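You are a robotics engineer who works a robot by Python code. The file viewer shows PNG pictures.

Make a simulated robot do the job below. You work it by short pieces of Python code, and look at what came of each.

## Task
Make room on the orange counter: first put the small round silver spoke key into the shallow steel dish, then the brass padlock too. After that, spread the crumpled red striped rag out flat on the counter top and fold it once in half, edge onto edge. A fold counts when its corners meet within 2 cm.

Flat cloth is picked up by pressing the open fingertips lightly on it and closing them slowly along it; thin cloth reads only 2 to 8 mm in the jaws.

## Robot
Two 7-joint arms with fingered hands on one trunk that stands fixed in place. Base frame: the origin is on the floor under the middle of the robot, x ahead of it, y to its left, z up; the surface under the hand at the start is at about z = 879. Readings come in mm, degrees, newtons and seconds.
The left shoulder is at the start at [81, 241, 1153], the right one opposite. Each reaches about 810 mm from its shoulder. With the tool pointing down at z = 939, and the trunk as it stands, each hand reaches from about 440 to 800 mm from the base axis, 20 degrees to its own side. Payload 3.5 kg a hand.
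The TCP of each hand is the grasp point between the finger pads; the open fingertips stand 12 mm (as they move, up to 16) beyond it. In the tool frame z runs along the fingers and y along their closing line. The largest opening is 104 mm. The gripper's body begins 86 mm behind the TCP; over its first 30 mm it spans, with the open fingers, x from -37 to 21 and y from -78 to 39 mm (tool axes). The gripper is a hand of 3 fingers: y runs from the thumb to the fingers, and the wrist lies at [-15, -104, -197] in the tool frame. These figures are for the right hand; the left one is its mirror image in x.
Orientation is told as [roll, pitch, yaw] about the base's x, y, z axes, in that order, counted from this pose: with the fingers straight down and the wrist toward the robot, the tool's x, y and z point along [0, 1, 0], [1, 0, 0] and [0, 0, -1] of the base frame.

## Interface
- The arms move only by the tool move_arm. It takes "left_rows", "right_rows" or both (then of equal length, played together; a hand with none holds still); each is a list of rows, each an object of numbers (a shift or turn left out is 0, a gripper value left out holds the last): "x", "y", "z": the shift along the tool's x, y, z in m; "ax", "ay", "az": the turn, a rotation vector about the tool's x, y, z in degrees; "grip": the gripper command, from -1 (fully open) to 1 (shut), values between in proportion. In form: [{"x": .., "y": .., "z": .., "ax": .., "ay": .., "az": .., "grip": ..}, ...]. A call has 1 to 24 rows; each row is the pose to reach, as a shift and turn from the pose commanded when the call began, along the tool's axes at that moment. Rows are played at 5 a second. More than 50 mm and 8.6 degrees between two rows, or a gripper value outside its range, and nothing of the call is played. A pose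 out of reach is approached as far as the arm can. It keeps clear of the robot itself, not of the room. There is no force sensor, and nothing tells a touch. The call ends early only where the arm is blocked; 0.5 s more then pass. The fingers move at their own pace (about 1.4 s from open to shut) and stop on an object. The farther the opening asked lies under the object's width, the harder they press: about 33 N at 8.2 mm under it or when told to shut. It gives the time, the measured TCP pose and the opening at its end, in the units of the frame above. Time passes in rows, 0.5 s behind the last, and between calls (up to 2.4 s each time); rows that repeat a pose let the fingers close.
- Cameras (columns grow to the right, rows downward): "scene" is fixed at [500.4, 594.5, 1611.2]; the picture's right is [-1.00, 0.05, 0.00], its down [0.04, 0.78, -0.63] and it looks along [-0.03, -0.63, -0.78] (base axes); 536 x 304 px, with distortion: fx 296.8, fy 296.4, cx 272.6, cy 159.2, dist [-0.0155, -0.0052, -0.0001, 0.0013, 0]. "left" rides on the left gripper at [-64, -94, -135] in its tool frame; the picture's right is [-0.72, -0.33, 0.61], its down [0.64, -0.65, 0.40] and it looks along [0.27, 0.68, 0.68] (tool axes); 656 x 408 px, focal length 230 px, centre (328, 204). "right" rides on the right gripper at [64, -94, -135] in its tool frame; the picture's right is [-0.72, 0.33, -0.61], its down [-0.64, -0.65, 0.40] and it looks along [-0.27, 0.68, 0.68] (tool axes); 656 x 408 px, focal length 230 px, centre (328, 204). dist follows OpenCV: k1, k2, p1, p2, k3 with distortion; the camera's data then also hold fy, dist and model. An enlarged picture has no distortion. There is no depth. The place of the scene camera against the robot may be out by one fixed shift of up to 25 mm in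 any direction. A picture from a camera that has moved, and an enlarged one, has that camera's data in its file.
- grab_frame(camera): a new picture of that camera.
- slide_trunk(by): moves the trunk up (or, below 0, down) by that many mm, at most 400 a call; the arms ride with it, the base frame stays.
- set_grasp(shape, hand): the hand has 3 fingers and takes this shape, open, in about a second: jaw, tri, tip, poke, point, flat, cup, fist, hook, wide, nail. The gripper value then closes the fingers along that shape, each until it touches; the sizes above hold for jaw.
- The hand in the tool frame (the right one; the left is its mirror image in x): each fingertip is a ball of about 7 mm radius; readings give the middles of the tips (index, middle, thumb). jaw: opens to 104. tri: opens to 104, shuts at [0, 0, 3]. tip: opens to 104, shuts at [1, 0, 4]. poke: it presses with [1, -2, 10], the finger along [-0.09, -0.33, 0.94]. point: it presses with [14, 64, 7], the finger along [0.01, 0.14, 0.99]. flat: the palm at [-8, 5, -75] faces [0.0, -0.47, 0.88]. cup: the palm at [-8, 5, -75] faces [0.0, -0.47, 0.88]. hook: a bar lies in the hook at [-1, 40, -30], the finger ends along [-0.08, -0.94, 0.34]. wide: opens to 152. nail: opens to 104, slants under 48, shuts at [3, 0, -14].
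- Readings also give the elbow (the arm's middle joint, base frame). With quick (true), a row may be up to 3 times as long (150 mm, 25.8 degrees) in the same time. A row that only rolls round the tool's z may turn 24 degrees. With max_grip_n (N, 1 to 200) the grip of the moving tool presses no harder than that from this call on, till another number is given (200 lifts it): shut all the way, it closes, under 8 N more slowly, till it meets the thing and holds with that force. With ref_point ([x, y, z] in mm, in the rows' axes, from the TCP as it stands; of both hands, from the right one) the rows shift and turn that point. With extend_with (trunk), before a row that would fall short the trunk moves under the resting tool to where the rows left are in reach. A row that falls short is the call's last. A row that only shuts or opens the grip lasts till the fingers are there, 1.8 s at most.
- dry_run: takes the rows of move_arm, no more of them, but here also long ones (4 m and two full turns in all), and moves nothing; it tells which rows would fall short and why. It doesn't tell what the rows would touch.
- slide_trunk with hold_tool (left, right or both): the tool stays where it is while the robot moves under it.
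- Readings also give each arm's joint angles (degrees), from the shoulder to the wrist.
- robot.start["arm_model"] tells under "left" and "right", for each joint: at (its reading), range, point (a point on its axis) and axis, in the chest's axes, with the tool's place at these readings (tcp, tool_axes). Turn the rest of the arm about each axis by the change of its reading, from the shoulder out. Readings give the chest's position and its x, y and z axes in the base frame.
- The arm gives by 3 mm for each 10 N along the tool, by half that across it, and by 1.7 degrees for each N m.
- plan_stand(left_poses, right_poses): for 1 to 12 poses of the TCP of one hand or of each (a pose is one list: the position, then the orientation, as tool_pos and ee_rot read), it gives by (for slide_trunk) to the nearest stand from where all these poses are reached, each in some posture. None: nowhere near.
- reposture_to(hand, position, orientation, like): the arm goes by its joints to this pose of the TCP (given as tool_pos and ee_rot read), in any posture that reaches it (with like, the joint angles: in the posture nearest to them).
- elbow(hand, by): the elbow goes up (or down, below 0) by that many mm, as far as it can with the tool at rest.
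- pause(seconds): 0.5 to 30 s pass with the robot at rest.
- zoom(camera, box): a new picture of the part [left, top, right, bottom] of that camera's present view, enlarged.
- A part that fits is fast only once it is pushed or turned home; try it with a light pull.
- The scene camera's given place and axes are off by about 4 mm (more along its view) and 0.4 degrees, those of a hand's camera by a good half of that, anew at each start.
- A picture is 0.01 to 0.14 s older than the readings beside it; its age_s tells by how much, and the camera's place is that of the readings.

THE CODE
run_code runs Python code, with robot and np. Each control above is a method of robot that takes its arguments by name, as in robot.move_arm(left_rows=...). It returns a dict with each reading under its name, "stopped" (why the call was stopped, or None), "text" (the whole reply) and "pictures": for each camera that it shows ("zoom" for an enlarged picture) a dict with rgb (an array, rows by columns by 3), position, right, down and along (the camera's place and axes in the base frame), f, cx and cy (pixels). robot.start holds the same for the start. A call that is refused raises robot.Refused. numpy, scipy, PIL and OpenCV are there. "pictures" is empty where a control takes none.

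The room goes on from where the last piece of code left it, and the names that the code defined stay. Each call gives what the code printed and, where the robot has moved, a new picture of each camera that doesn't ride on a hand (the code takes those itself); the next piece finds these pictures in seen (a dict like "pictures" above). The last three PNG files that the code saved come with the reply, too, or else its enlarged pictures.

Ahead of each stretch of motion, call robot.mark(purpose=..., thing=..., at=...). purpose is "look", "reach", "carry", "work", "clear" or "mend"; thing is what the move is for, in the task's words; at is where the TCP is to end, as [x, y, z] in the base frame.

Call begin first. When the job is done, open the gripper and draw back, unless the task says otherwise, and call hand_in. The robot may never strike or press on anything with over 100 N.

Request:
begin()

```text
The code runs in /workdir/runs/start0.
time_s: 0.0
left_tool_pos: [554.0, 87.5, 1103.4]
left_ee_rot: [0.0, 0.0, 0.1]
left_grip_width: 103.7
left_shape: jaw
left_fingertips: [[-5.1, 58.5, 2.6], [10.6, 59.4, 3.5], [-0.4, -58.8, 2.3]]
left_joint angles: [89.7, 16.1, -47.1, 99.3, 44.7, -115.2, 54.7]
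left_elbow: [376.4, 306.2, 1121.7]
right_tool_pos: [485.1, -293.8, 1084.9]
right_ee_rot: [0.0, 0.1, 0.1]
right_grip_width: 103.5
right_shape: jaw
right_fingertips: [[6.3, 57.9, 3.3], [-11.6, 59.2, 3.6], [-0.3, -59.0, 1.2]]
right_joint angles: [78.4, 58.1, -35.0, 121.6, -112.8, 104.4, -133.5]
right_elbow: [250.7, -487.8, 1110.2]
trunk travel left (down, up): [-250.0, 504.0]
chest position: [62.1, -0.8, 1154.9]
chest axes: [[0.9853, -0.0002, -0.1709], [0.0002, 1.0, 0.0], [0.1709, 0.0, 0.9853]]
at 0 s; pictures: scene
```

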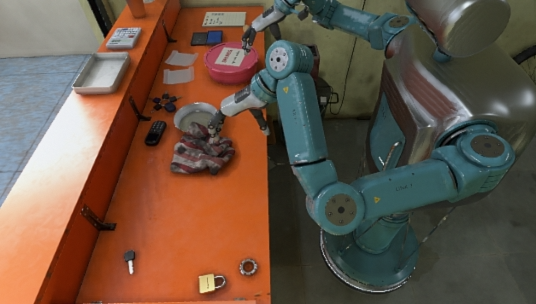

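```python
from PIL import Image
import json
print(robot.start.keys())
print({k:v for k,v in robot.start.items() if k not in ('pictures','text')})
def save(p,name):
    Image.fromarray(p['rgb']).save(name)
r=robot.grab_frame(camera='scene'); sc=r['pictures']['scene']
print({k:v for k,v in sc.items() if k!='rgb'})
Image.fromarray(sc['rgb']).resize((1608,912),Image.LANCZOS).save('sc.png')
r=robot.grab_frame(camera='left'); pl=r['pictures']['left']; save(pl,'l.png')
r=robot.grab_frame(camera='right'); pr=r['pictures']['right']; save(pr,'r.png')
print({k:v for k,v in pl.items() if k!='rgb'})
```

```text
dict_keys(['stopped', 'text', 'time_s', 'left_tool_pos', 'left_ee_rot', 'left_grip_width', 'left_shape', 'left_fingertips', 'left_joint angles', 'left_elbow', 'right_tool_pos', 'right_ee_rot', 'right_grip_width', 'right_shape', 'right_fingertips', 'right_joint angles', 'right_elbow', 'trunk travel left (down, up)', 'chest position', 'chest axes', 'pictures', 'arm_model'])
{'stopped': None, 'time_s': 0.0, 'left_tool_pos': [554.0, 87.5, 1103.4], 'left_ee_rot': [0.0, 0.0, 0.1], 'left_grip_width': 103.7, 'left_shape': 'jaw', 'left_fingertips': [[-5.1, 58.5, 2.6], [10.6, 59.4, 3.5], [-0.4, -58.8, 2.3]], 'left_joint angles': [89.7, 16.1, -47.1, 99.3, 44.7, -115.2, 54.7], 'left_elbow': [376.4, 306.2, 1121.7], 'right_tool_pos': [485.1, -293.8, 1084.9], 'right_ee_rot': [0.0, 0.1, 0.1], 'right_grip_width': 103.5, 'right_shape': 'jaw', 'right_fingertips': [[6.3, 57.9, 3.3], [-11.6, 59.2, 3.6], [-0.3, -59.0, 1.2]], 'right_joint angles': [78.4, 58.1, -35.0, 121.6, -112.8, 104.4, -133.5], 'right_elbow': [250.7, -487.8, 1110.2], 'trunk travel left (down, up)': [-250.0, 504.0], 'chest position': [62.1, -0.8, 1154.9], 'chest axes': [[0.9853, -0.0002, -0.1709], [0.0002, 1.0, 0.0], [0.1709, 0.0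, 0.9853]], 'arm_model': {'left': {'at': [89.72, 16.07, -47.06, 99.31, 44.68, -115.17, 54.74], 'range': [[-66.0, 170.0], [-23.0, 147.0], [-147.0, 147.0], [2.0, 144.0], [-164.0, 164.0], [-115.0, 115.0], [-172.0, 172.0]], 'point': [[20.0, 173.5, 0.0], [20.0, 240.5, 0.0], [107.0, 265.6, -0.4], [315.7, 303.8, 18.1], [348.2, 242.5, 81.0], [357.2, 102.6, 208.2], [397.3, 102.6, 170.6]], 'axis': [[0.0, -1.0, 0.0], [0.005, 0.0, 1.0], [-0.9609, -0.2768, 0.0048], [0.1849, -0.6547, -0.733], [-0.0478, 0.739, -0.6721], [-0.5587, -0.5775, -0.5953], [-0.7291, -0.0002, 0.6844]], 'slides': [False, False, False, False, False, False, False], 'tcp': [493.8, 87.6, 31.7], 'tool_axes': [[-0.0003, 1.0, -0.0001], [0.9854, 0.0003, 0.1704], [0.1704, 0.0, -0.9854]]}, 'right': {'at': [78.39, 58.12, -34.96, 121.62, -112.83, 104.36, -133.48], 'range': [[-66.0, 170.0], [-23.0, 147.0], [-147.0, 147.0], [2.0, 144.0], [-164.0, 164.0], [-115.0, 115.0], [-172.0, 172.0]], 'point': [[20.0, -173.5, 0.0], [20.0, -240.5, 0.0], [66.8, -317.4, -9.6], [194.5, -487.9, -11.8], [241.3, -441.5, 54.6], [293.4, -308.5, 178.8], [333.5, -308.5, 141.2]], 'axis': [[0.0, -1.0, 0.0], [-0.2012, 0.0, -0.9795], [0.5173, -0.8492, -0.1063], [-0.5664, -0.4328, 0.7014], [0.2751, 0.703, 0.6559], [-0.4963, 0.6881, -0.5293], [0.7294, -0.0001, -0.684]], 'slides': [False, False, False, False, False, False, False], 'tcp': [430.0, -293.4, 2.3], 'tool_axes': [[0.0001, 1.0, -0.0001], [0.9853, -0.0001, 0.1709], [0.1709, -0.0001, -0.9853]]}}}
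{'position': array([ 500.4,  594.5, 1611.2]), 'right': array([-0.9985,  0.0539,  0.    ]), 'down': array([ 0.0419,  0.7751, -0.6305]), 'along': array([-0.034 , -0.6296, -0.7762]), 'f': 296.8, 'cx': 272.6, 'cy': 159.2, 'fy': 296.4, 'dist': array([-0.0155, -0.0052, -0.0001,  0.0013,  0.    ]), 'model': 'radial', 'age_s': 0.117}
{'position': array([ 459.5,   23.9, 1238.8]), 'right': array([-0.3268, -0.7194, -0.6129]), 'down': array([-0.6527,  0.6409, -0.4041]), 'along': array([ 0.6835,  0.268 , -0.679 ]), 'f': 229.8, 'cx': 328.0, 'cy': 204.0, 'age_s': 0.131}
at 0 s; pictures: sc.png, l.png, r.png
```

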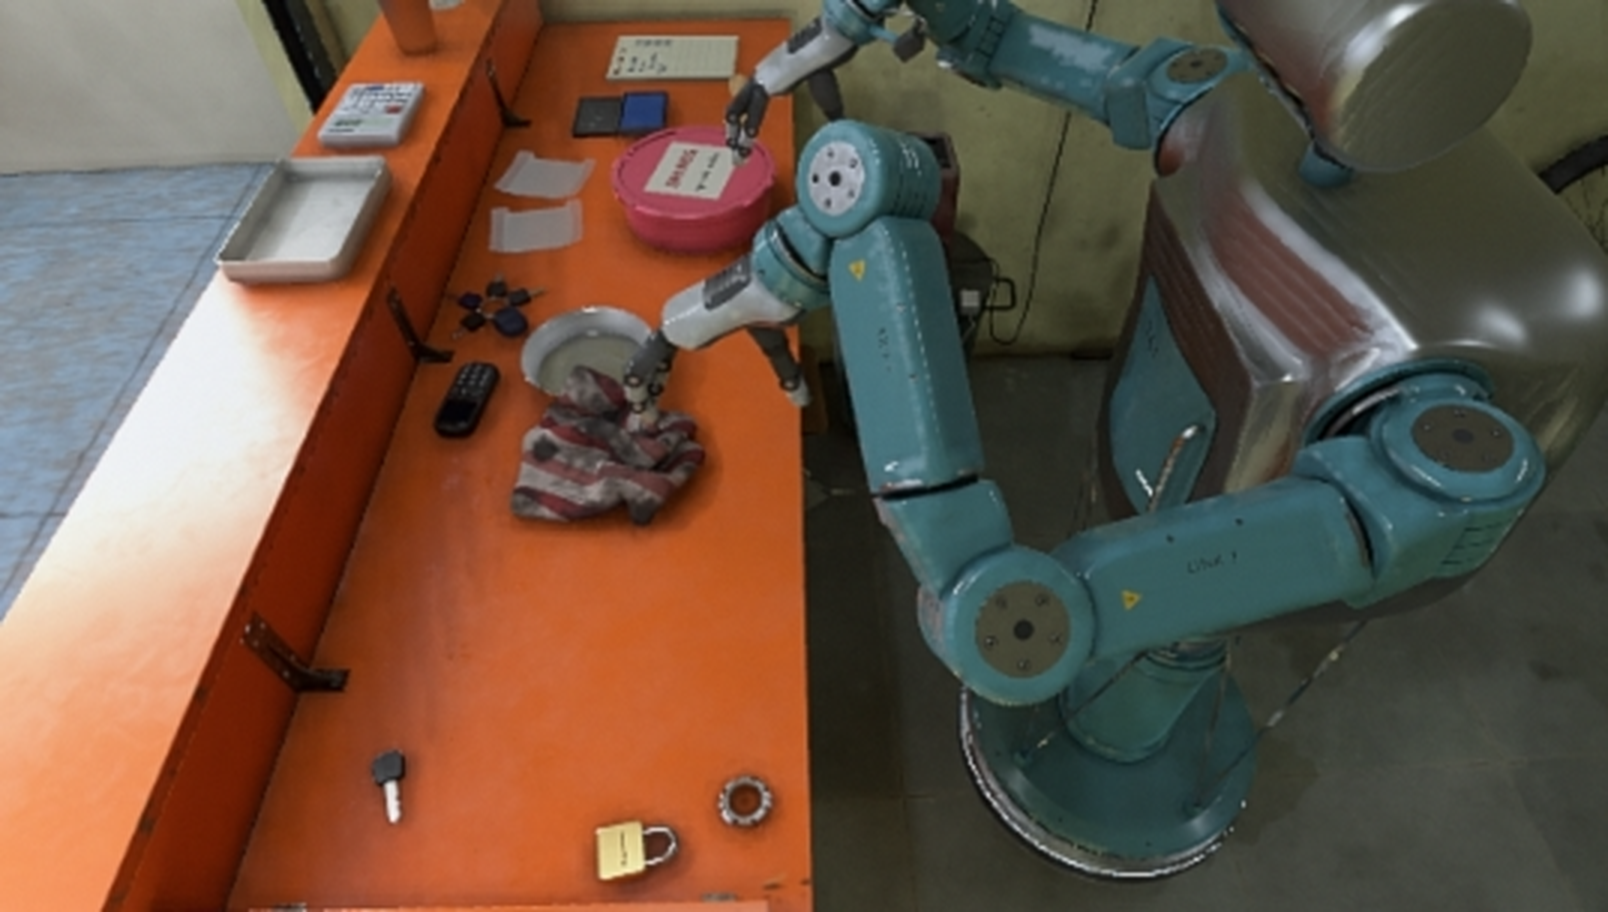

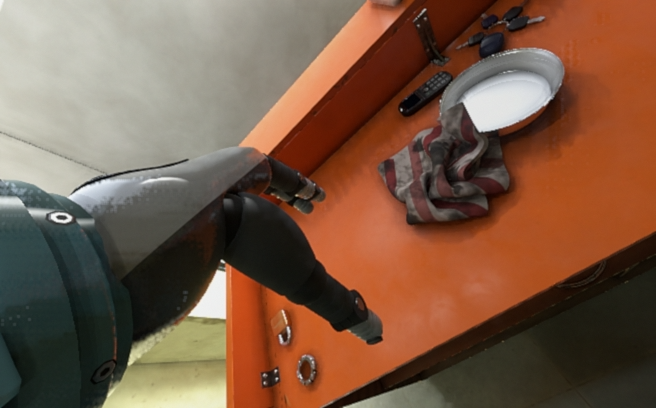

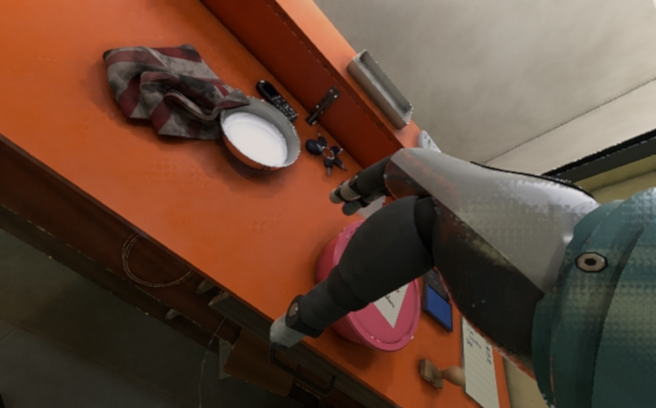

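```python
def zoom(cam,box,name):
    r=robot.zoom(camera=cam,box=box); p=r['pictures']['zoom']; save(p,name); return p
z1=zoom('scene',[150,85,260,185],'z1.png')
z2=zoom('scene',[180,240,280,304],'z2.png')
z3=zoom('left',[360,30,580,240],'z3.png')
print({k:v for k,v in z1.items() if k!='rgb'},z1['rgb'].shape)
```

```text
{'position': array([ 500.4,  594.5, 1611.2]), 'right': array([-0.9985,  0.0539,  0.    ]), 'down': array([ 0.0419,  0.7751, -0.6305]), 'along': array([-0.034 , -0.6296, -0.7762]), 'f': 903.1, 'cx': 474.7, 'cy': 227.2, 'age_s': 0.117} (306, 536, 3)
at 0 s; pictures: z1.png, z2.png, z3.png
```

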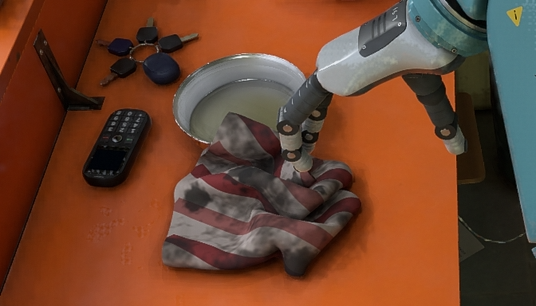

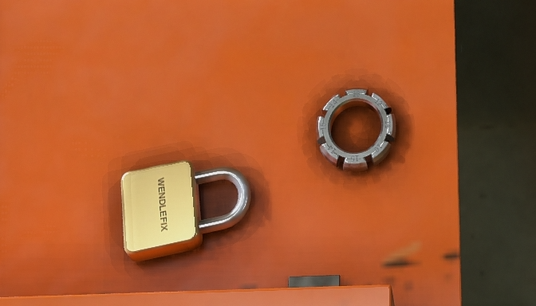

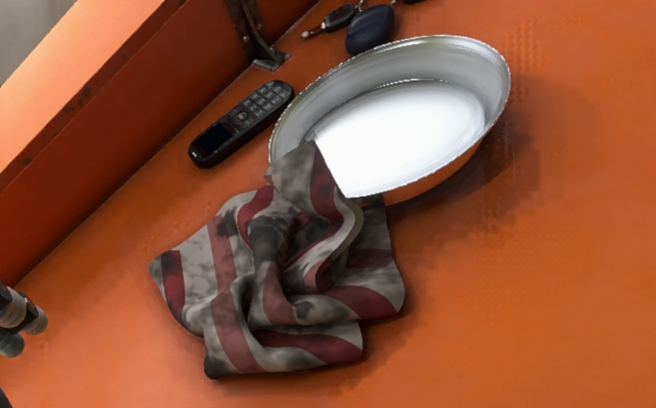

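```python
import cv2
from scipy.spatial.transform import Rotation as Rot
ZT=879.
def ray(p,u,v):
    if 'dist' in p and p.get('dist') is not None:
        K=np.array([[p['f'],0,p['cx']],[0,p.get('fy',p['f']),p['cy']],[0,0,1]])
        x,y=cv2.undistortPoints(np.array([[[u,v]]],float),K,np.array(p['dist']))[0,0]
    else:
        x=(u-p['cx'])/p['f']; y=(v-p['cy'])/p.get('fy',p['f'])
    d=np.array(p['along'])+x*np.array(p['right'])+y*np.array(p['down'])
    return np.array(p['position'],float),d/np.linalg.norm(d)
def hit(p,u,v,z=ZT):
    o,d=ray(p,u,v); return o+d*(z-o[2])/d[2]
def proj(p,P):
    P=np.atleast_2d(np.array(P,float))-np.array(p['position'])
    z=P@np.array(p['along']); x=P@np.array(p['right'])/z; y=P@np.array(p['down'])/z
    if 'dist' in p and p.get('dist') is not None:
        k1,k2,p1,p2,k3=p['dist']; r2=x*x+y*y; s=1+k1*r2+k2*r2**2+k3*r2**3
        x,y=x*s+2*p1*x*y+p2*(r2+2*x*x), y*s+p1*(r2+2*y*y)+2*p2*x*y
    u=x*p['f']+p['cx']; v=y*p.get('fy',p['f'])+p['cy']
    u[z<=0]=-1e4
    return np.stack([u,v],1)
def tri(obs):
    A=np.zeros((3,3));b=np.zeros(3)
    for p,u,v in obs:
        o,d=ray(p,u,v);M=np.eye(3)-np.outer(d,d);A+=M;b+=M@o
    X=np.linalg.solve(A,b)
    res=[np.linalg.norm(np.cross(X-ray(p,u,v)[0],ray(p,u,v)[1])) for p,u,v in obs]
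    return X.round(1),np.round(res,1)
def ortho(p,xr=(430,900),yr=(-250,600),z=ZT,s=1.5,grid=50):
    # picture: up = +x, left = +y
    xs=np.arange(xr[1],xr[0],-1/s); ys=np.arange(yr[1],yr[0],-1/s)
    Y,X=np.meshgrid(ys,xs)
    uv=proj(p,np.stack([X.ravel(),Y.ravel(),np.full(X.size,z)],1)).astype(np.float32)
    im=cv2.remap(p['rgb'],uv[:,0].reshape(X.shape),uv[:,1].reshape(X.shape),cv2.INTER_CUBIC)
    im=np.ascontiguousarray(im)
    if grid:
        ov=im.copy()
        for x in range(int(np.ceil(xr[0]/grid))*grid,xr[1]+1,grid):
            v=int(round((xr[1]-x)*s)); cv2.line(ov,(0,v),(im.shape[1],v),(0,255,255),1); cv2.putText(im,str(x),(2,v-2),0,0.45,(0,255,255),1);cv2.putText(ov,str(x),(2,v-2),0,0.45,(0,255,255),1)
        for y in range(int(np.ceil(yr[0]/grid))*grid,yr[1]+1,grid):
            u=int(round((yr[1]-y)*s)); cv2.line(ov,(u,0),(u,im.shape[0]),(0,255,255),1); cv2.putText(im,str(y),(u+2,12),0,0.45,(0,255,255),1);cv2.putText(ov,str(y),(u+2,12),0,0.45,(0,255,255),1)
        im=cv2.addWeighted(im,0.7,ov,0.3,0)
    return im
Image.fromarray(ortho(sc,yr=(-300,620))).save('o1.png')
Image.fromarray(ortho(pl,yr=(-300,620))).save('o2.png')
Image.fromarray(ortho(pr,yr=(-300,620))).save('o3.png')
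print(hit(z2,356,126,ZT+8),hit(z2,160,207,ZT+15))
```

```text
[545.80133111 340.42907834 887.        ] [641.70556379 377.37777062 894.        ]
at 0 s; pictures: o1.png, o2.png, o3.png
```

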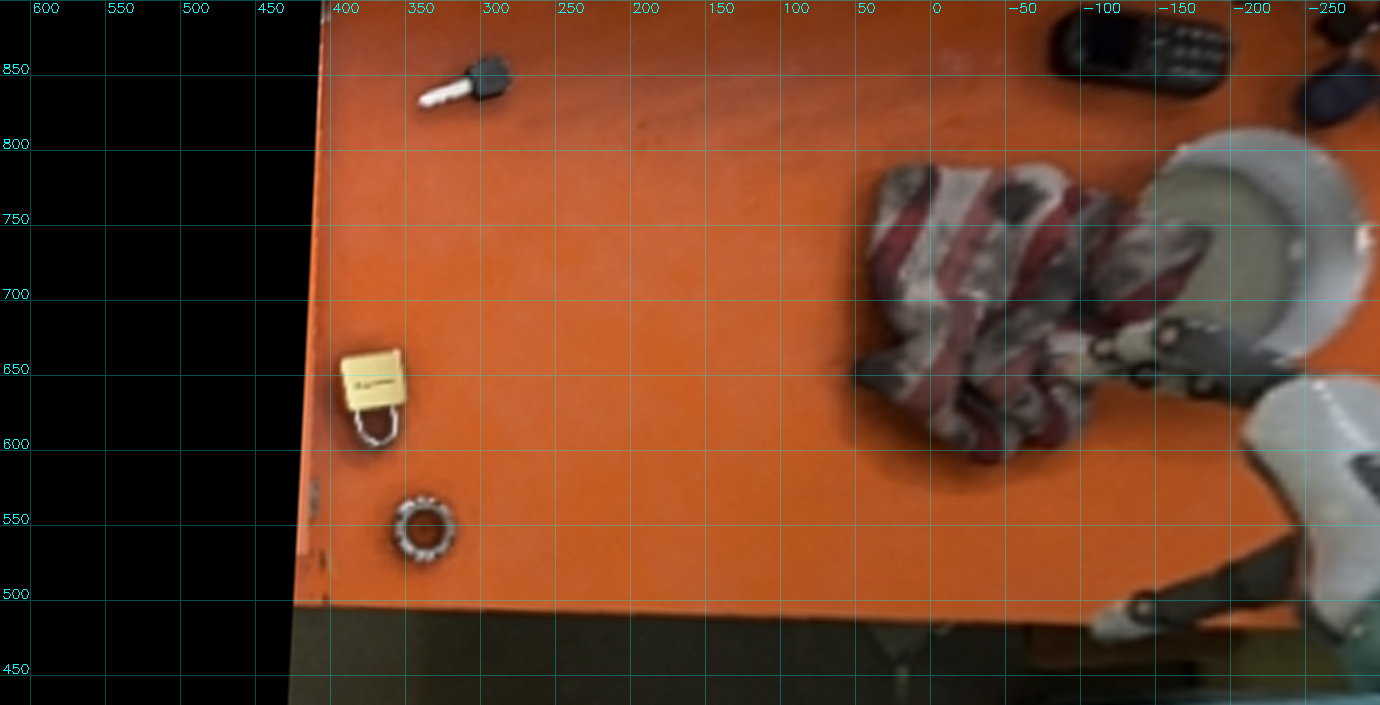

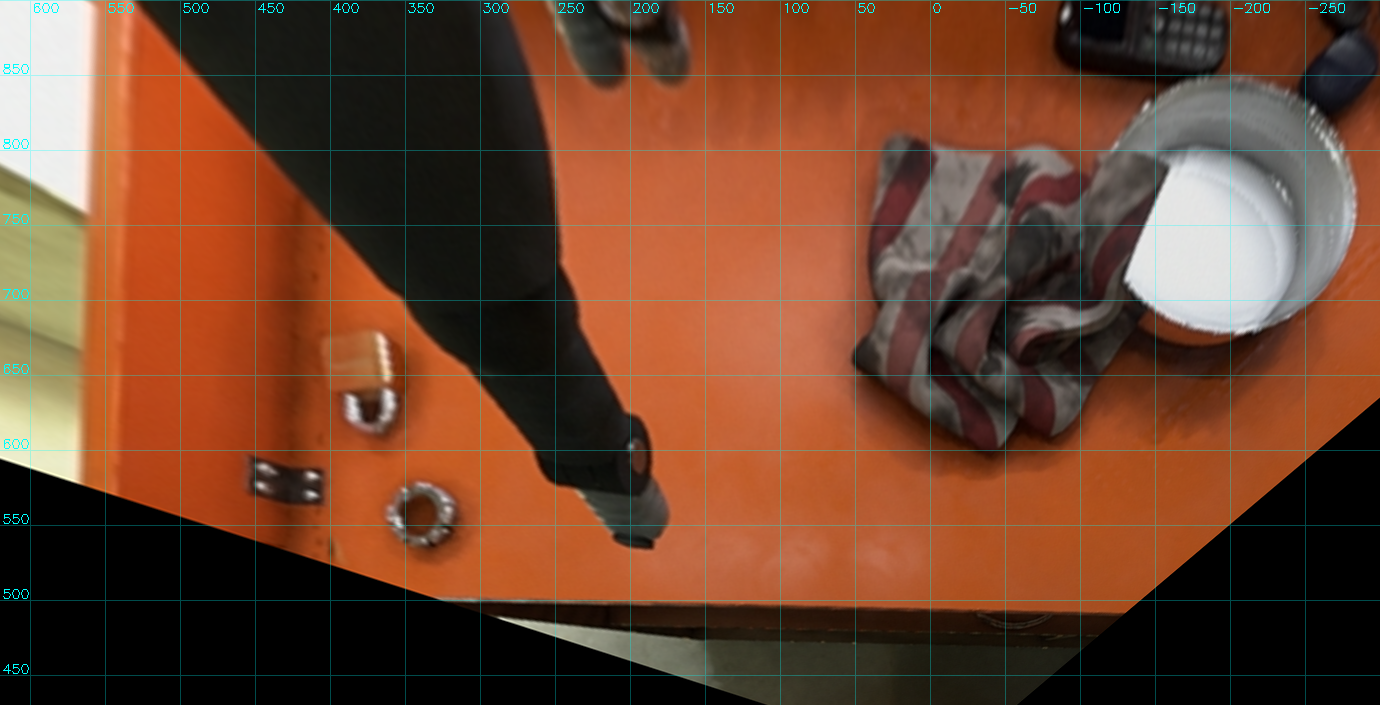

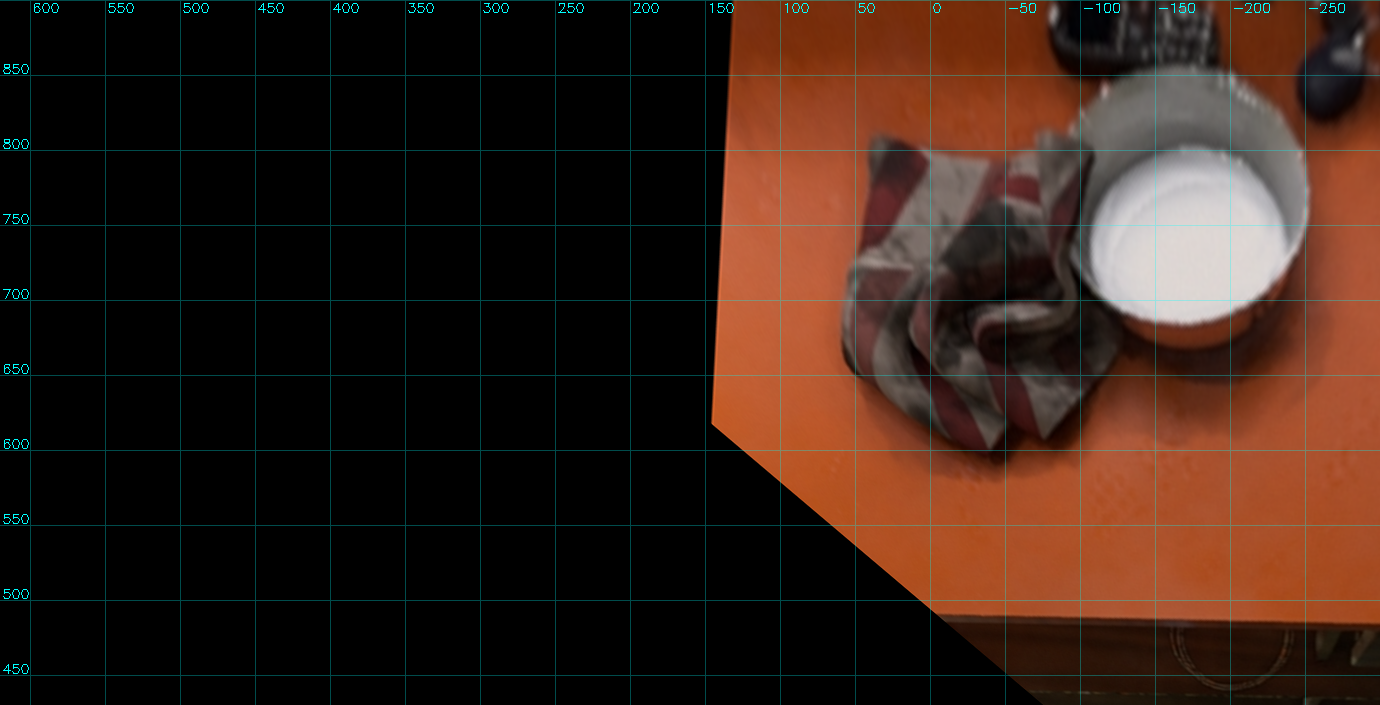

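```python
z4=zoom('right',[90,25,310,185],'z4.png')
z5=zoom('left',[240,295,350,400],'z5.png')
z6=zoom('left',[370,90,530,235],'z6.png')
```

```text
at 0 s; pictures: z4.png, z5.png, z6.png
```

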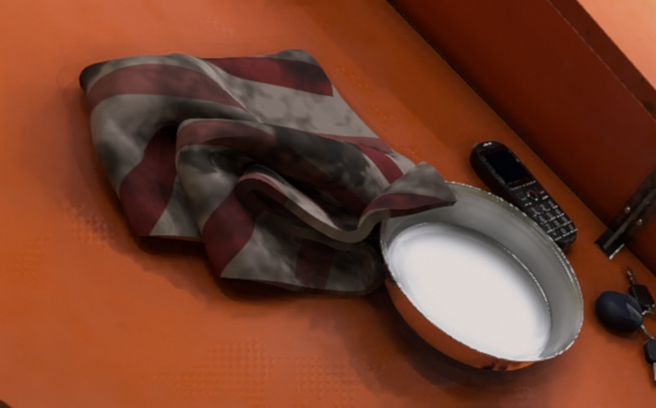

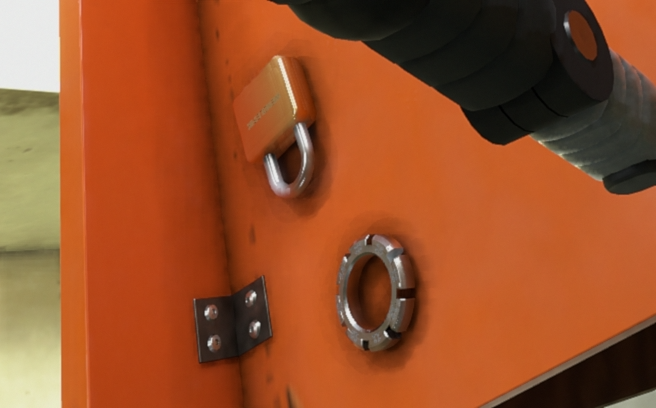

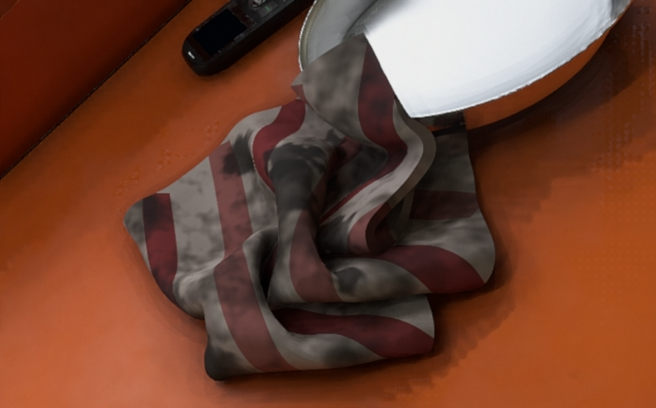

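```python
print('tipA',tri([(z4,456,200),(z6,363,34)]),tri([(z4,456,200),(z6,363,34),(z1,231,113)]))
print('B',tri([(z4,298,50),(z6,125,215)]),hit(z1,163,262,885))
print('C',tri([(z4,82,75),(z6,210,375)]),hit(z1,296,272,885))
print('ring',hit(z5,367,292,ZT+8),hit(z2,356,126,ZT+8),tri([(z5,367,292),(z2,356,126)]))
# ring size
for pts in [[(318,128),(394,128)],[(356,89),(356,160)]]:
    print([hit(z2,*q,ZT+8).round(1) for q in pts])
# padlock top corners
for q in [(122,173),(190,161),(198,238),(126,251),(250,200)]: print(hit(z2,*q,ZT+14).round(1))
for q in [(233,103),(277,56),(297,113),(247,162)]: print('L',hit(z5,*q,ZT+14).round(1))
print(tri([(z2,122,173),(z5,277,56)]))
# dish rim
from scipy.optimize import least_squares
rimL=[(270,160),(280,120),(310,85),(360,55),(440,35),(490,47),(510,80),(497,120),(460,160),(400,188),(360,197)]
rimR=[(382,235),(383,262),(410,305),(460,345),(520,362),(565,350),(583,315),(570,270),(530,218),(470,186)]
rimS=[(173,105),(185,78),(215,59),(255,53),(295,65),(180,128),(200,143)]
def f(q):
    r=[]
    for p,pts in ((z3,rimL),(z4,rimR)):
        for u,v in pts:
            h=hit(p,u,v,q[2]); r.append(np.hypot(h[0]-q[0],h[1]-q[1])-q[3])
    return r
s=least_squares(f,[740,-170,910,75]);print(s.x,np.round(s.fun,1))
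g=lambda q:[np.hypot(*(hit(z1,u,v,s.x[2])[:2]-q[:2]))-q[2] for u,v in rimS]
print(least_squares(g,[740,-170,75]).x)
```

```text
tipA (array([ 733.9, -129.7,  936.3]), array([0.8, 0.8])) (array([ 728.3, -128.4,  937.9]), array([2.7, 3.9, 5.8]))
B (array([789.6,  27.6, 893.5]), array([2.2, 2.2])) [783.66159464  33.55336963 885.        ]
C (array([656.1,  51.7, 881.2]), array([2., 2.])) [649.38152136  53.26101058 885.        ]
ring [553.94085178 334.43815173 887.        ] [545.80133111 340.42907834 887.        ] (array([550.5, 338.1, 883.1]), array([4.5, 4.5]))
[array([565.3, 340.4, 887. ]), array([526.3, 342.5, 887. ])]
[array([545.8, 321.1, 887. ]), array([545.8, 357.6, 887. ])]
[662.3 359.6 893. ]
[628.8 355.6 893. ]
[622.2 392.6 893. ]
[656.6 396.7 893. ]
[597.8 376.1 893. ]
L [663.2 390.  893. ]
L [669.3 353.4 893. ]
L [637.  347.7 893. ]
L [631.9 386.7 893. ]
(array([667.1, 356.9, 889.2]), array([4.1, 4.1]))
[ 729.63114402 -174.71799396  915.26141328   76.27875701] [-0.1  0.3  1.9  1.1  1.4 -0.2 -1.3 -1.5  0.3 -1.5 -1.9 -0.9  2.2  2.1
  1.9  0.2 -0.4 -0.5 -3.1  0.2 -0.2]
[ 721.2393794  -171.3326686    77.11427062]
at 0 s; pictures: none, as the robot has not moved
```

```python
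z7=zoom('left',[280,345,335,395],'z7.png')
z8=zoom('scene',[225,250,275,285],'z8.png')
print(z7['f'],z8['f'])
for poses in ([[553,336,890,0,0,0]],[[553,336,890,0,0,0],[715,-165,905,0,0,-40]],[[553,336,890,0,0,0],[715,-165,905,0,0,-40],[649,372,890,0,0,-85]],[[715,-165,905,0,0,-85]],[[730,-175,895,0,0,-35]]):
    try:
        r=robot.plan_stand(left_poses=poses); print(poses,r['text'])
    except Exception as e: print(e)
```

```text
1875.3 2563.3
[[553, 336, 890, 0, 0, 0]] by: 0.0
[[553, 336, 890, 0, 0, 0], [715, -165, 905, 0, 0, -40]] by: None
[[553, 336, 890, 0, 0, 0], [715, -165, 905, 0, 0, -40], [649, 372, 890, 0, 0, -85]] by: None
[[715, -165, 905, 0, 0, -85]] by: None
[[730, -175, 895, 0, 0, -35]] by: None
at 0 s; pictures: scene, z7.png, z8.png
```

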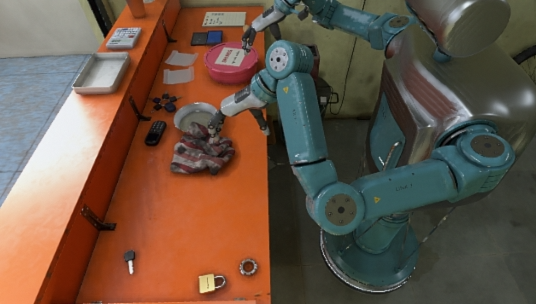

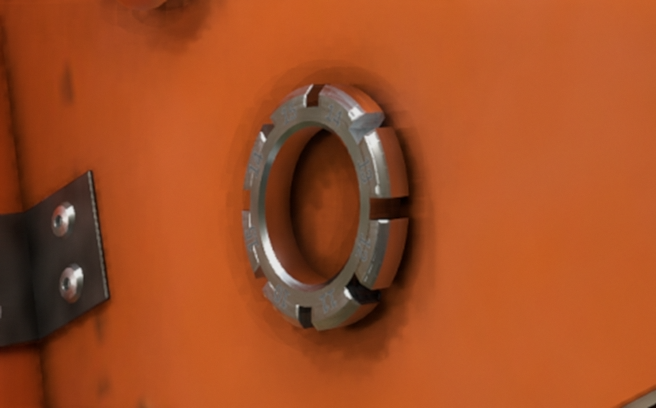

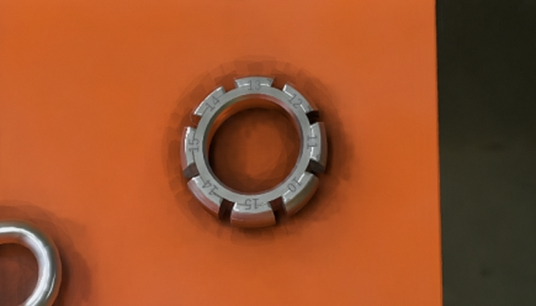

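```python
import time
t=time.time()
for pos in ([730,-175,897],[715,-160,897],[700,-150,897]):
  for pitch in (-10,-20,-30,-40,-50):
    try:
        r=robot.plan_stand(left_poses=[pos+[0,pitch,-33]]); print(pos,pitch,r['text'])
    except Exception as e: print(e)
for x in (750,800,850,900):
    r=robot.plan_stand(left_poses=[[x,241,897,0,0,0]]); print(x,r['text'])
print(time.time()-t)
```

```text
[730, -175, 897] -10 by: None
[730, -175, 897] -20 by: -200.0
[730, -175, 897] -30 by: -200.0
[730, -175, 897] -40 by: -200.0
[730, -175, 897] -50 by: -200.0
[715, -160, 897] -10 by: None
[715, -160, 897] -20 by: -200.0
[715, -160, 897] -30 by: -200.0
[715, -160, 897] -40 by: -200.0
[715, -160, 897] -50 by: -200.0
[700, -150, 897] -10 by: -200.0
[700, -150, 897] -20 by: -200.0
[700, -150, 897] -30 by: -200.0
[700, -150, 897] -40 by: -200.0
[700, -150, 897] -50 by: -200.0
750 by: -200.0
800 by: -200.0
850 by: None
900 by: None
2.4308812618255615
at 0 s; pictures: scene
```

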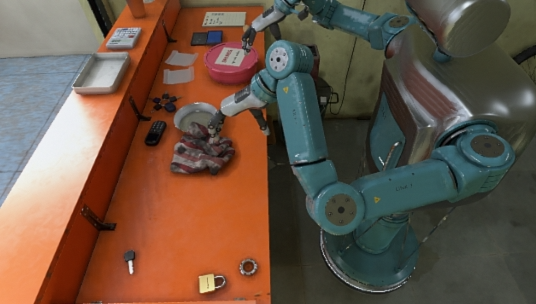

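```python
R0=np.array([[0,1,0],[1,0,0],[0,0,-1.]]).T
def Rm(rpy): return Rot.from_euler('xyz',rpy,degrees=True).as_matrix()@R0
def rpy(R): return Rot.from_matrix(R@R0.T).as_euler('xyz',degrees=True)
AM=robot.start['arm_model']
state=dict(robot.start)
def fk(hand,q,st=None,chest=False):
    st=st or state
    m=AM[hand]; P=np.array(m['tcp'],float); R=np.array(m['tool_axes']).T
    pts=[np.array(p,float) for p in m['point']]
    for i in range(6,-1,-1):
        a=np.array(m['axis'][i]);a=a/np.linalg.norm(a)
        Q=Rot.from_rotvec(a*np.radians(q[i]-m['at'][i])).as_matrix(); c=np.array(m['point'][i],float)
        P=c+Q@(P-c); R=Q@R
        for j in range(i+1,7): pts[j]=c+Q@(pts[j]-c)
    C=np.array(st['chest axes']).T; c=np.array(st['chest position'])
    return c+C@P, C@R, [c+C@p for p in pts]
print(fk('left',state['left_joint angles']))
def ik(hand,pos,R,q0,st=None,w=0.02):
    lo,hi=np.array(AM[hand]['range']).T
    q0=np.clip(np.array(q0,float),lo+0.5,hi-0.5)
    def f(q):
        P,RR,_=fk(hand,q,st)
        return np.r_[P-pos,np.degrees(Rot.from_matrix(RR@R.T).as_rotvec())*3,w*(q-q0)]
    s=least_squares(f,q0,bounds=(lo,hi))
    return s.x.round(1),np.linalg.norm(s.fun[:3]).round(1),(np.linalg.norm(s.fun[3:6])/3).round(1)
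for x in range(700,860,20):
    print(x,robot.plan_stand(left_poses=[[x,241,897,0,0,0]])['text'], ik('left',np.array([x,241,897]),Rm([0,0,0]),state['left_joint angles']))
```

```text
(array([ 554.01776619,   87.03357028, 1101.28534421]), array([[-1.11700445e-04,  1.00003468e+00, -1.72708238e-03],
       [ 9.99999131e-01,  1.04340726e-04,  1.41317734e-03],
       [ 1.40011936e-03, -1.72693737e-03, -1.00003357e+00]]), [array([  81.8407,  172.696 , 1151.482 ]), array([  81.8541,  239.696 , 1151.482 ]), array([ 167.49358763,  264.82415279, 1136.19199984]), array([ 376.27032474,  303.0785317 , 1118.66873993]), array([ 419.09937994,  241.75279044, 1175.01622219]), array([ 449.8328357 ,  101.77532095, 1298.68423233]), array([ 482.86406744,  101.83087755, 1254.74366193])])
700 by: -200.0 (array([ 73.6,  27.2, -49.7,  66.3,  40.2, -70.3,  27.7]), np.float64(0.0), np.float64(0.0))
720 by: -200.0 (array([ 76.5,  23.5, -49.9,  57.2,  40.7, -67.2,  23.9]), np.float64(0.0), np.float64(0.0))
740 by: -200.0 (array([ 80. ,  18.9, -50. ,  45.8,  41.6, -63.3,  19.2]), np.float64(0.0), np.float64(0.0))
760 by: -200.0 (array([ 85.4,  12. , -49.2,  28.1,  43.3, -57.2,  11.4]), np.float64(0.1), np.float64(0.0))
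780 by: -200.0 (array([ 90.1,   5.6, -46.9,  11.5,  44.3, -48.9,   4.1]), np.float64(6.5), np.float64(2.3))
800 by: -200.0 (array([ 89.5,   5.4, -46.2,  11.4,  42.8, -45.2,   4.8]), np.float64(16.4), np.float64(5.5))
820 by: None (array([ 88.8,   5. , -42.7,  11.4,  38.6, -41.9,   5.4]), np.float64(27.2), np.float64(8.6))
840 by: None (array([ 88.1,   4.7, -39.6,  11.4,  34.8, -38.6,   6. ]), np.float64(38.9), np.float64(11.5))
at 0 s; pictures: scene
```

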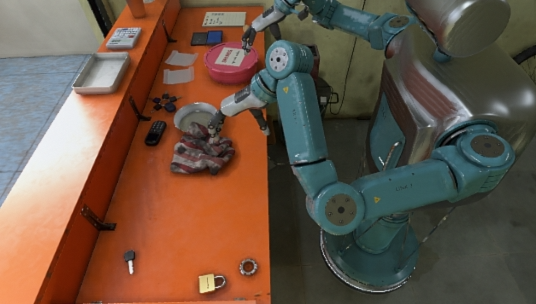

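```python
from scipy.spatial.transform import Slerp
cmd={h:[np.array(state[h+'_tool_pos'],float),Rm(state[h+'_ee_rot'])] for h in ('left','right')}
gcur={'left':-1.,'right':-1.}
def G(w): return float(np.clip(1-2*w/104.,-1,1))
def torow(hand,P,R,g=None):
    P0,Rc=cmd[hand]
    d=Rc.T@(np.array(P,float)-P0)/1000; a=np.degrees(Rot.from_matrix(Rc.T@R).as_rotvec())
    row=dict(x=d[0],y=d[1],z=d[2],ax=a[0],ay=a[1],az=a[2])
    row={k:float(v) for k,v in row.items()}
    if g is not None: row['grip']=float(g)
    return row
for pos,o in (([730,-175,897],[0,0,-33]),([715,-160,897],[0,0,-33]),([715,-160,897],[0,-15,-33]),([715,-160,897],[0,-30,-33]),([850,241,897],[0,0,0]),([830,241,897],[0,0,0])):
    r=robot.dry_run(left_rows=[torow('left',[pos[0]-50,pos[1]+50,1000],Rm(o)),torow('left',pos,Rm(o))]); print(pos,o,r['text'],'\n')
```

```text
[730, -175, 897] [0, 0, -33] left hand would fall short: row 1, 2 (row 1: joint 2 at its end (1 is at the shoulder); short by 18.0 mm and 2.0 degrees; no clear posture reaches the last pose from here; with extend_with the robot looks for a place from which the rows are in reach)
left fingertips at the last pose, as now bent (base frame): [[774.0, -212.0, 893.0], [784.0, -198.0, 892.0], [679.0, -143.0, 894.0]] 

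[715, -160, 897] [0, 0, -33] left hand would fall short: row 2 (row 2: joint 2 at its end (1 is at the shoulder); short by 111.0 mm and 0.0 degrees; no clear posture reaches the last pose from here; with extend_with the robot looks for a place from which the rows are in reach)
left fingertips at the last pose, as now bent (base frame): [[759.0, -197.0, 893.0], [769.0, -183.0, 892.0], [665.0, -128.0, 894.0]] 

[715, -160, 897] [0, -15, -33] left hand would fall short: row 2 (row 2: joint 2 at its end (1 is at the shoulder); short by 32.0 mm and 0.0 degrees; the last pose is in reach with the trunk moved by -50.0 mm; with extend_with the robot looks for a place from which the rows are in reach)
left fingertips at the last pose, as now bent (base frame): [[758.0, -196.0, 908.0], [769.0, -183.0, 908.0], [667.0, -129.0, 879.0]] 

[715, -160, 897] [0, -30, -33] every row is in reach
left fingertips at the last pose, as now bent (base frame): [[754.0, -193.0, 923.0], [764.0, -180.0, 922.0], [672.0, -133.0, 865.0]] 

[850, 241, 897] [0, 0, 0] left hand would fall short: row 1, 2 (row 1: the arm is stretched; short by 47.0 mm and 0.0 degrees; no clear posture reaches the last pose from here; with extend_with the robot looks for a place from which the rows are in reach)
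left fingertips at the last pose, as now bent (base frame): [[908.0, 235.0, 893.0], [909.0, 252.0, 892.0], [791.0, 241.0, 894.0]] 

[830, 241, 897] [0, 0, 0] left hand would fall short: row 1, 2 (row 1: the arm is stretched; short by 22.0 mm and 0.0 degrees; the last pose is in reach with the trunk moved by -200.0 mm; with extend_with the robot looks for a place from which the rows are in reach)
left fingertips at the last pose, as now bent (base frame): [[888.0, 235.0, 893.0], [889.0, 252.0, 892.0], [771.0, 241.0, 894.0]]
at 0 s; pictures: scene
```

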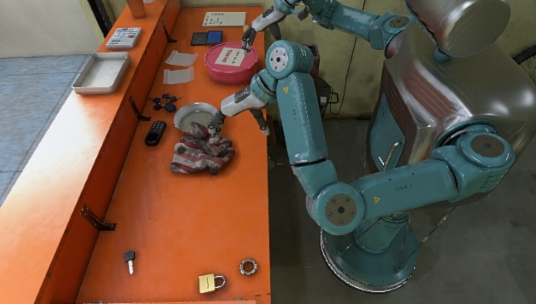

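```python
import re
def probe(hand,pos,o):
    r=robot.dry_run(**{hand+'_rows':[torow(hand,pos,Rm(o))]}); t=r['text'].split('\n')[0]
    m=re.search(r'trunk moved by ([-\d.]+)',t)
    return 'ok' if 'every row' in t else (m.group(1) if m else ('posture' if 'no clear' not in t else 'no'))+' | '+t[30:130]
for x in (760,770,780,790,800,810,820,830,840):
    print(x,probe('left',[x,241,897],[0,0,0]))
for pos in ([730,-175,897],[715,-160,897],[705,-155,897]):
  for o in ([0,-5,-35],[0,-10,-35],[0,-15,-35],[0,-20,-35],[0,-10,-55],[0,-10,-15]):
    print(pos,o,probe('left',pos,o)[:20])
```

```text
760 ok
770 -150.0 | w 1 (row 1: the arm is stretched; short by 6.0 mm and 0.0 degrees; the last pose is in reach with th
780 -50.0 | w 1 (row 1: the arm is stretched; short by 19.0 mm and 0.0 degrees; the last pose is in reach with t
790 -200.0 | w 1 (row 1: the arm is stretched; short by 33.0 mm and 0.0 degrees; the last pose is in reach with t
800 -100.0 | w 1 (row 1: the arm is stretched; short by 45.0 mm and 0.0 degrees; the last pose is in reach with t
810 -150.0 | w 1 (row 1: the arm is stretched; short by 59.0 mm and 0.0 degrees; the last pose is in reach with t
820 -150.0 | w 1 (row 1: the arm is stretched; short by 70.0 mm and 0.0 degrees; the last pose is in reach with t
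830 -200.0 | w 1 (row 1: the arm is stretched; short by 83.0 mm and 0.0 degrees; the last pose is in reach with t
840 -250.0 | w 1 (row 1: the arm is stretched; short by 94.0 mm and 0.0 degrees; the last pose is in reach with t
[730, -175, 897] [0, -5, -35] no | w 1 (row 1: joi
[730, -175, 897] [0, -10, -35] -200.0 | w 1 (row 1:
[730, -175, 897] [0, -15, -35] -150.0 | w 1 (row 1:
[730, -175, 897] [0, -20, -35] -100.0 | w 1 (row 1:
[730, -175, 897] [0, -10, -55] no | w 1 (row 1: the
[730, -175, 897] [0, -10, -15] no | w 1 (row 1: joi
[715, -160, 897] [0, -5, -35] -200.0 | w 1 (row 1:
[715, -160, 897] [0, -10, -35] -100.0 | w 1 (row 1:
[715, -160, 897] [0, -15, -35] -200.0 | w 1 (row 1:
[715, -160, 897] [0, -20, -35] -150.0 | w 1 (row 1:
[715, -160, 897] [0, -10, -55] -150.0 | w 1 (row 1:
[715, -160, 897] [0, -10, -15] -150.0 | w 1 (row 1:
[705, -155, 897] [0, -5, -35] -150.0 | w 1 (row 1:
[705, -155, 897] [0, -10, -35] -100.0 | w 1 (row 1:
[705, -155, 897] [0, -15, -35] -150.0 | w 1 (row 1:
[705, -155, 897] [0, -20, -35] ok
[705, -155, 897] [0, -10, -55] -150.0 | w 1 (row 1:
[705, -155, 897] [0, -10, -15] -100.0 | w 1 (row 1:
at 0 s; pictures: scene
```

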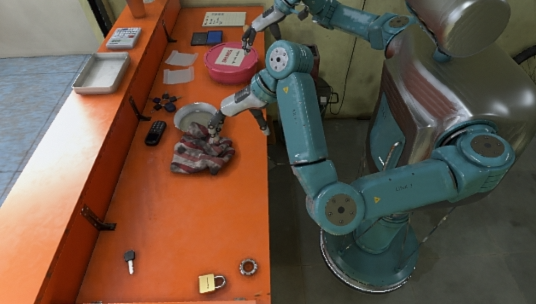

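```python
def upd(r,sync=()):
    for k,v in r.items():
        if k not in('pictures','text'): state[k]=v
    for h in sync:
        cmd[h]=[np.array(state[h+'_tool_pos'],float),Rm(state[h+'_ee_rot'])]
def show(h=None):
    for hh in ([h] if h else ['left','right']):
        print(hh,state[hh+'_tool_pos'],state[hh+'_ee_rot'],'w',state[hh+'_grip_width'],'q',state[hh+'_joint angles'],'elb',state[hh+'_elbow'])
    print('stopped',state['stopped'],'t',state['time_s'],'chest',state['chest position'],state['chest axes'][0])
robot.mark(purpose='reach',thing='spoke key',at=[553,336,891])
r=robot.slide_trunk(by=-150); upd(r,('left','right')); print(r['text'])
def grab(cam,name=None):
    p=robot.grab_frame(camera=cam)['pictures'][cam]
    if name: save(p,name)
    return p
pl=grab('left','l.png'); pr=grab('right','r.png')
```

```text
time_s: 2.5
left_tool_pos: [553.1, 88.0, 952.8]
left_ee_rot: [-0.1, -0.2, 0.1]
left_grip_width: 103.7
left_shape: jaw
left_fingertips: [[-5.1, 58.5, 2.6], [10.6, 59.4, 3.5], [-0.4, -58.8, 2.3]]
left_joint angles: [106.8, 23.5, -56.1, 112.9, 59.3, -115.3, 71.3]
left_elbow: [426.0, 337.1, 1001.7]
right_tool_pos: [485.0, -293.9, 935.5]
right_ee_rot: [0.0, -0.1, -0.1]
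right_grip_width: 103.5
right_shape: jaw
right_fingertips: [[6.3, 57.9, 3.3], [-11.6, 59.2, 3.6], [-0.3, -59.0, 1.2]]
right_joint angles: [87.1, 66.7, -31.2, 133.6, -104.1, 104.5, -126.1]
right_elbow: [269.1, -512.6, 974.0]
trunk travel left (down, up): [-100.0, 654.0]
chest position: [122.1, -0.1, 1007.0]
chest axes: [[0.9411, 0.0, -0.3381], [0.0, 1.0, 0.0], [0.3381, 0.0, 0.9411]]
at 2 s; pictures: scene, l.png, r.png
```

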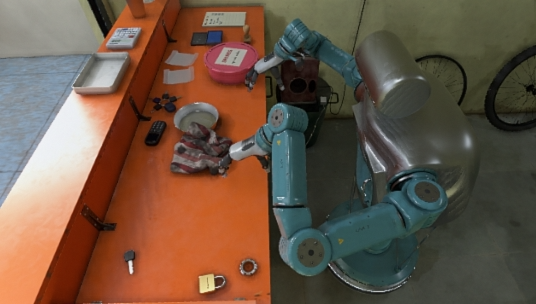

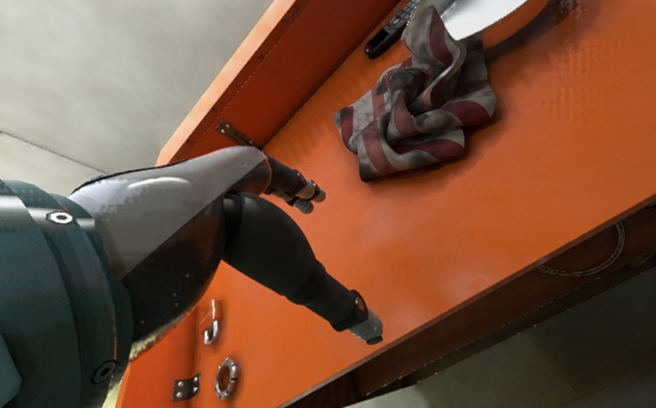

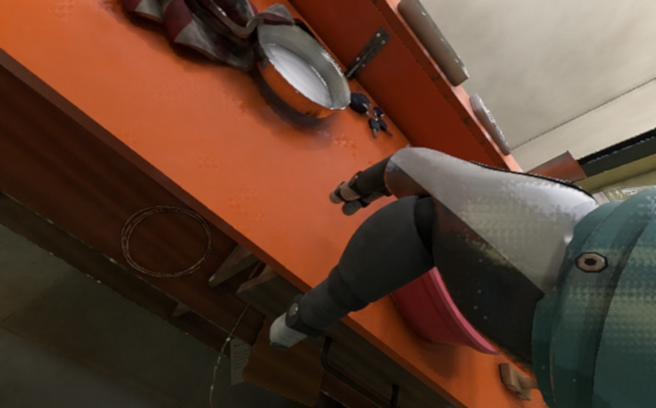

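```python
z9=zoom('left',[180,290,290,408],'z9.png')
def seg(P0,Ra,g0,P1,Rb,g1,n):
    s=Slerp([0,1],Rot.from_matrix([Ra,Rb]))
    return [(P0+(P1-P0)*t,s(t).as_matrix(),g0+(g1-g0)*t) for t in np.arange(1,n+1)/n]
def plan(hand,wps,step=42,astep=8):
    # wps: (pos, rpy or R or None, width or None, [n or None])
    P,R=cmd[hand]; g=gcur[hand]; out=[]
    for w in wps:
        P1=P if w[0] is None else np.array(w[0],float)
        R1=R if w[1] is None else (np.array(w[1]) if np.shape(w[1])==(3,3) else Rm(w[1]))
        g1=g if (len(w)<3 or w[2] is None) else G(w[2])
        ang=np.degrees(Rot.from_matrix(R.T@R1).magnitude())
        n=max(1,int(np.ceil(np.linalg.norm(P1-P)/step)),int(np.ceil(ang/astep)))
        if len(w)>3 and w[3]: n=max(n,w[3])
        out+=seg(P,R,g,P1,R1,g1,n); P,R,g=P1,R1,g1
    return out
def play(left=None,right=None,dry=False,**kw):
    pl_={h:p for h,p in (('left',left),('right',right)) if p}
    n=max(len(p) for p in pl_.values())
    for h in pl_: pl_[h]=pl_[h]+[pl_[h][-1]]*(n-len(pl_[h]))
    if dry:
        idx=np.unique(np.linspace(0,n-1,min(n,24)).round().astype(int))
        r=robot.dry_run(**{h+'_rows':[torow(h,*p[i]) for i in idx] for h,p in pl_.items()}); print('DRY',n,r['text']); return r
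    k=int(np.ceil(n/24)); b=np.linspace(0,n,k+1).round().astype(int)
    for i in range(k):
        r=robot.move_arm(**{h+'_rows':[torow(h,*q) for q in p[b[i]:b[i+1]]] for h,p in pl_.items()},**kw)
        upd(r)
        bad=r['stopped'] is not None
        for h,p in pl_.items():
            q=p[b[i+1]-1]; cmd[h]=[q[0].copy(),q[1].copy()]; gcur[h]=q[2]
            e=np.array(state[h+'_tool_pos'])-q[0]
            if np.linalg.norm(e)>6: print('!! off',h,e.round(1))
        if bad:
            print('STOPPED',r['text']); upd(r,tuple(pl_)); break
    for h in pl_: show(h)
    return r
print(hit(z9,*[0,0]))
p=plan('left',[([553,336,945],[0,0,0],62)])
play(left=p,dry=True)
```

```text
[912.0292952  728.94416245 879.        ]
DRY 6 every row is in reach
left fingertips at the last pose, as now bent (base frame): [[612.0, 329.0, 942.0], [613.0, 346.0, 941.0], [495.0, 336.0, 944.0]]
at 2 s; pictures: scene, z9.png
```

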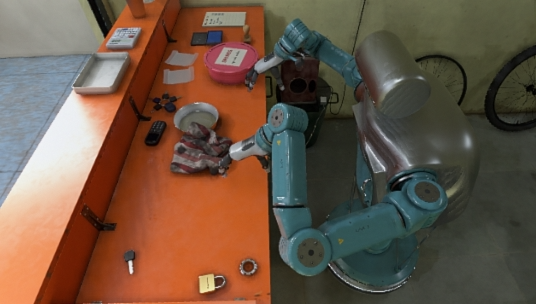

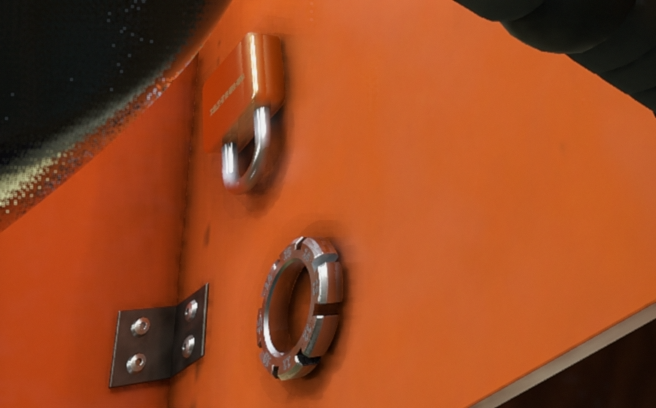

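```python
print(tri([(z7,310,208),(z9,286,307)]),tri([(z5,252,298),(z9,192,309)]),tri([(z5,255,328),(z9,189,346)]))
p=plan('left',[([553,334,935],[0,0,0],62)])
r=play(left=p)
pl=grab('left','l.png')
uv=proj(pl,[553,336,890])[0];print(uv)
za=zoom('left',[int(uv[0]-90),int(uv[1]-110),int(uv[0]+90),int(uv[1]+50)],'za.png')
```

```text
(array([554.3, 334.1, 886.6]), array([0.9, 0.9])) (array([582.3, 413.6, 877.7]), array([0.7, 0.7])) (array([570.3, 415.5, 876.9]), array([0.5, 0.5]))
left [553.7, 333.6, 935.4] [-0.1, 0.0, 0.0] w 59.4 q [107.2, 70.8, -59.3, 116.8, 76.0, -89.1, 42.6] elb [264.0, 517.8, 1008.7]
stopped None t 4.1 chest [122.7, -0.9, 1006.3] [0.9406, 0.0001, -0.3394]
[365.05351099 266.7053264 ]
at 4 s; pictures: scene, l.png, za.png
```

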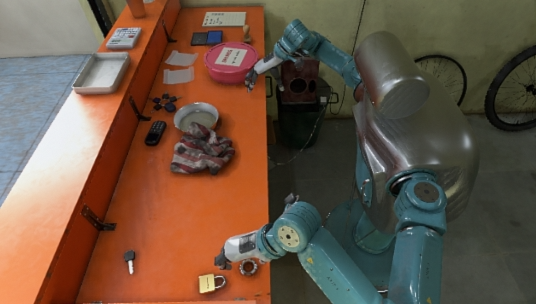

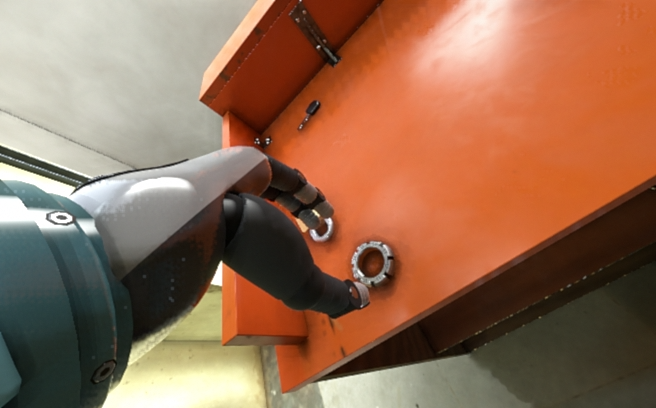

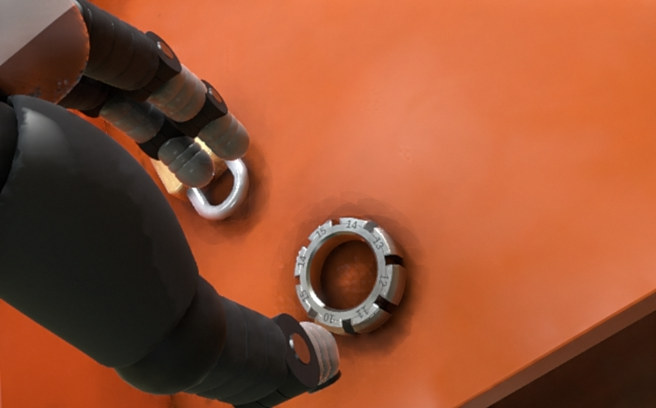

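```python
print(tri([(z7,310,208),(z9,286,307),(za,342,271)]),tri([(z7,310,208),(za,342,271)]),tri([(z9,286,307),(za,342,271)]))
for z in (886,888,890): print(z,hit(za,342,271,z),hit(z8,255,143,z))
print('outer',[hit(za,*q,886).round(1) for q in [(352,217),(347,335),(294,272),(406,275)]])
print(state['left_fingertips'])
print('wall foot',hit(pl,306,340),hit(pl,270,147))
# wall top corner
o,d=ray(pl,237,344); f=hit(pl,306,340); 
for z in (940,950,960,970): print(z,hit(pl,237,344,z).round(1))
print('edge',hit(pl,290,390),hit(pl,650,187))
zb=zoom('left',[200,100,400,400],'zb.png')
```

```text
(array([553.1, 329.8, 890.1]), array([1.4, 1. , 0.4])) (array([551.5, 328.3, 893.5]), array([0., 0.])) (array([553.8, 329.8, 889.2]), array([0.1, 0.1]))
886 [555.33802049 330.824819   886.        ] [545.69678839 339.80826962 886.        ]
888 [554.31989896 330.15895942 888.        ] [545.57186619 340.51067373 888.        ]
890 [553.30177743 329.49309985 890.        ] [545.446944   341.21307784 890.        ]
outer [array([569.9, 317.4, 886. ]), array([535.8, 340.2, 886. ]), array([566.6, 347.7, 886. ]), array([540.7, 312. , 886. ])]
[[-6.1, 34.7, 3.7], [11.8, 38.1, 3.8], [-0.1, -37.2, 2.9]]
wall foot [534.04396794 429.98691754 879.        ] [881.44315991 400.74086796 879.        ]
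940 [540.8 451.7 940. ]
950 [534.7 437.9 950. ]
960 [528.7 424.1 960. ]
970 [522.6 410.3 970. ]
edge [504.90267799 462.52768368 879.        ] [495.12459273 168.11540748 879.        ]
at 4 s; pictures: zb.png
```

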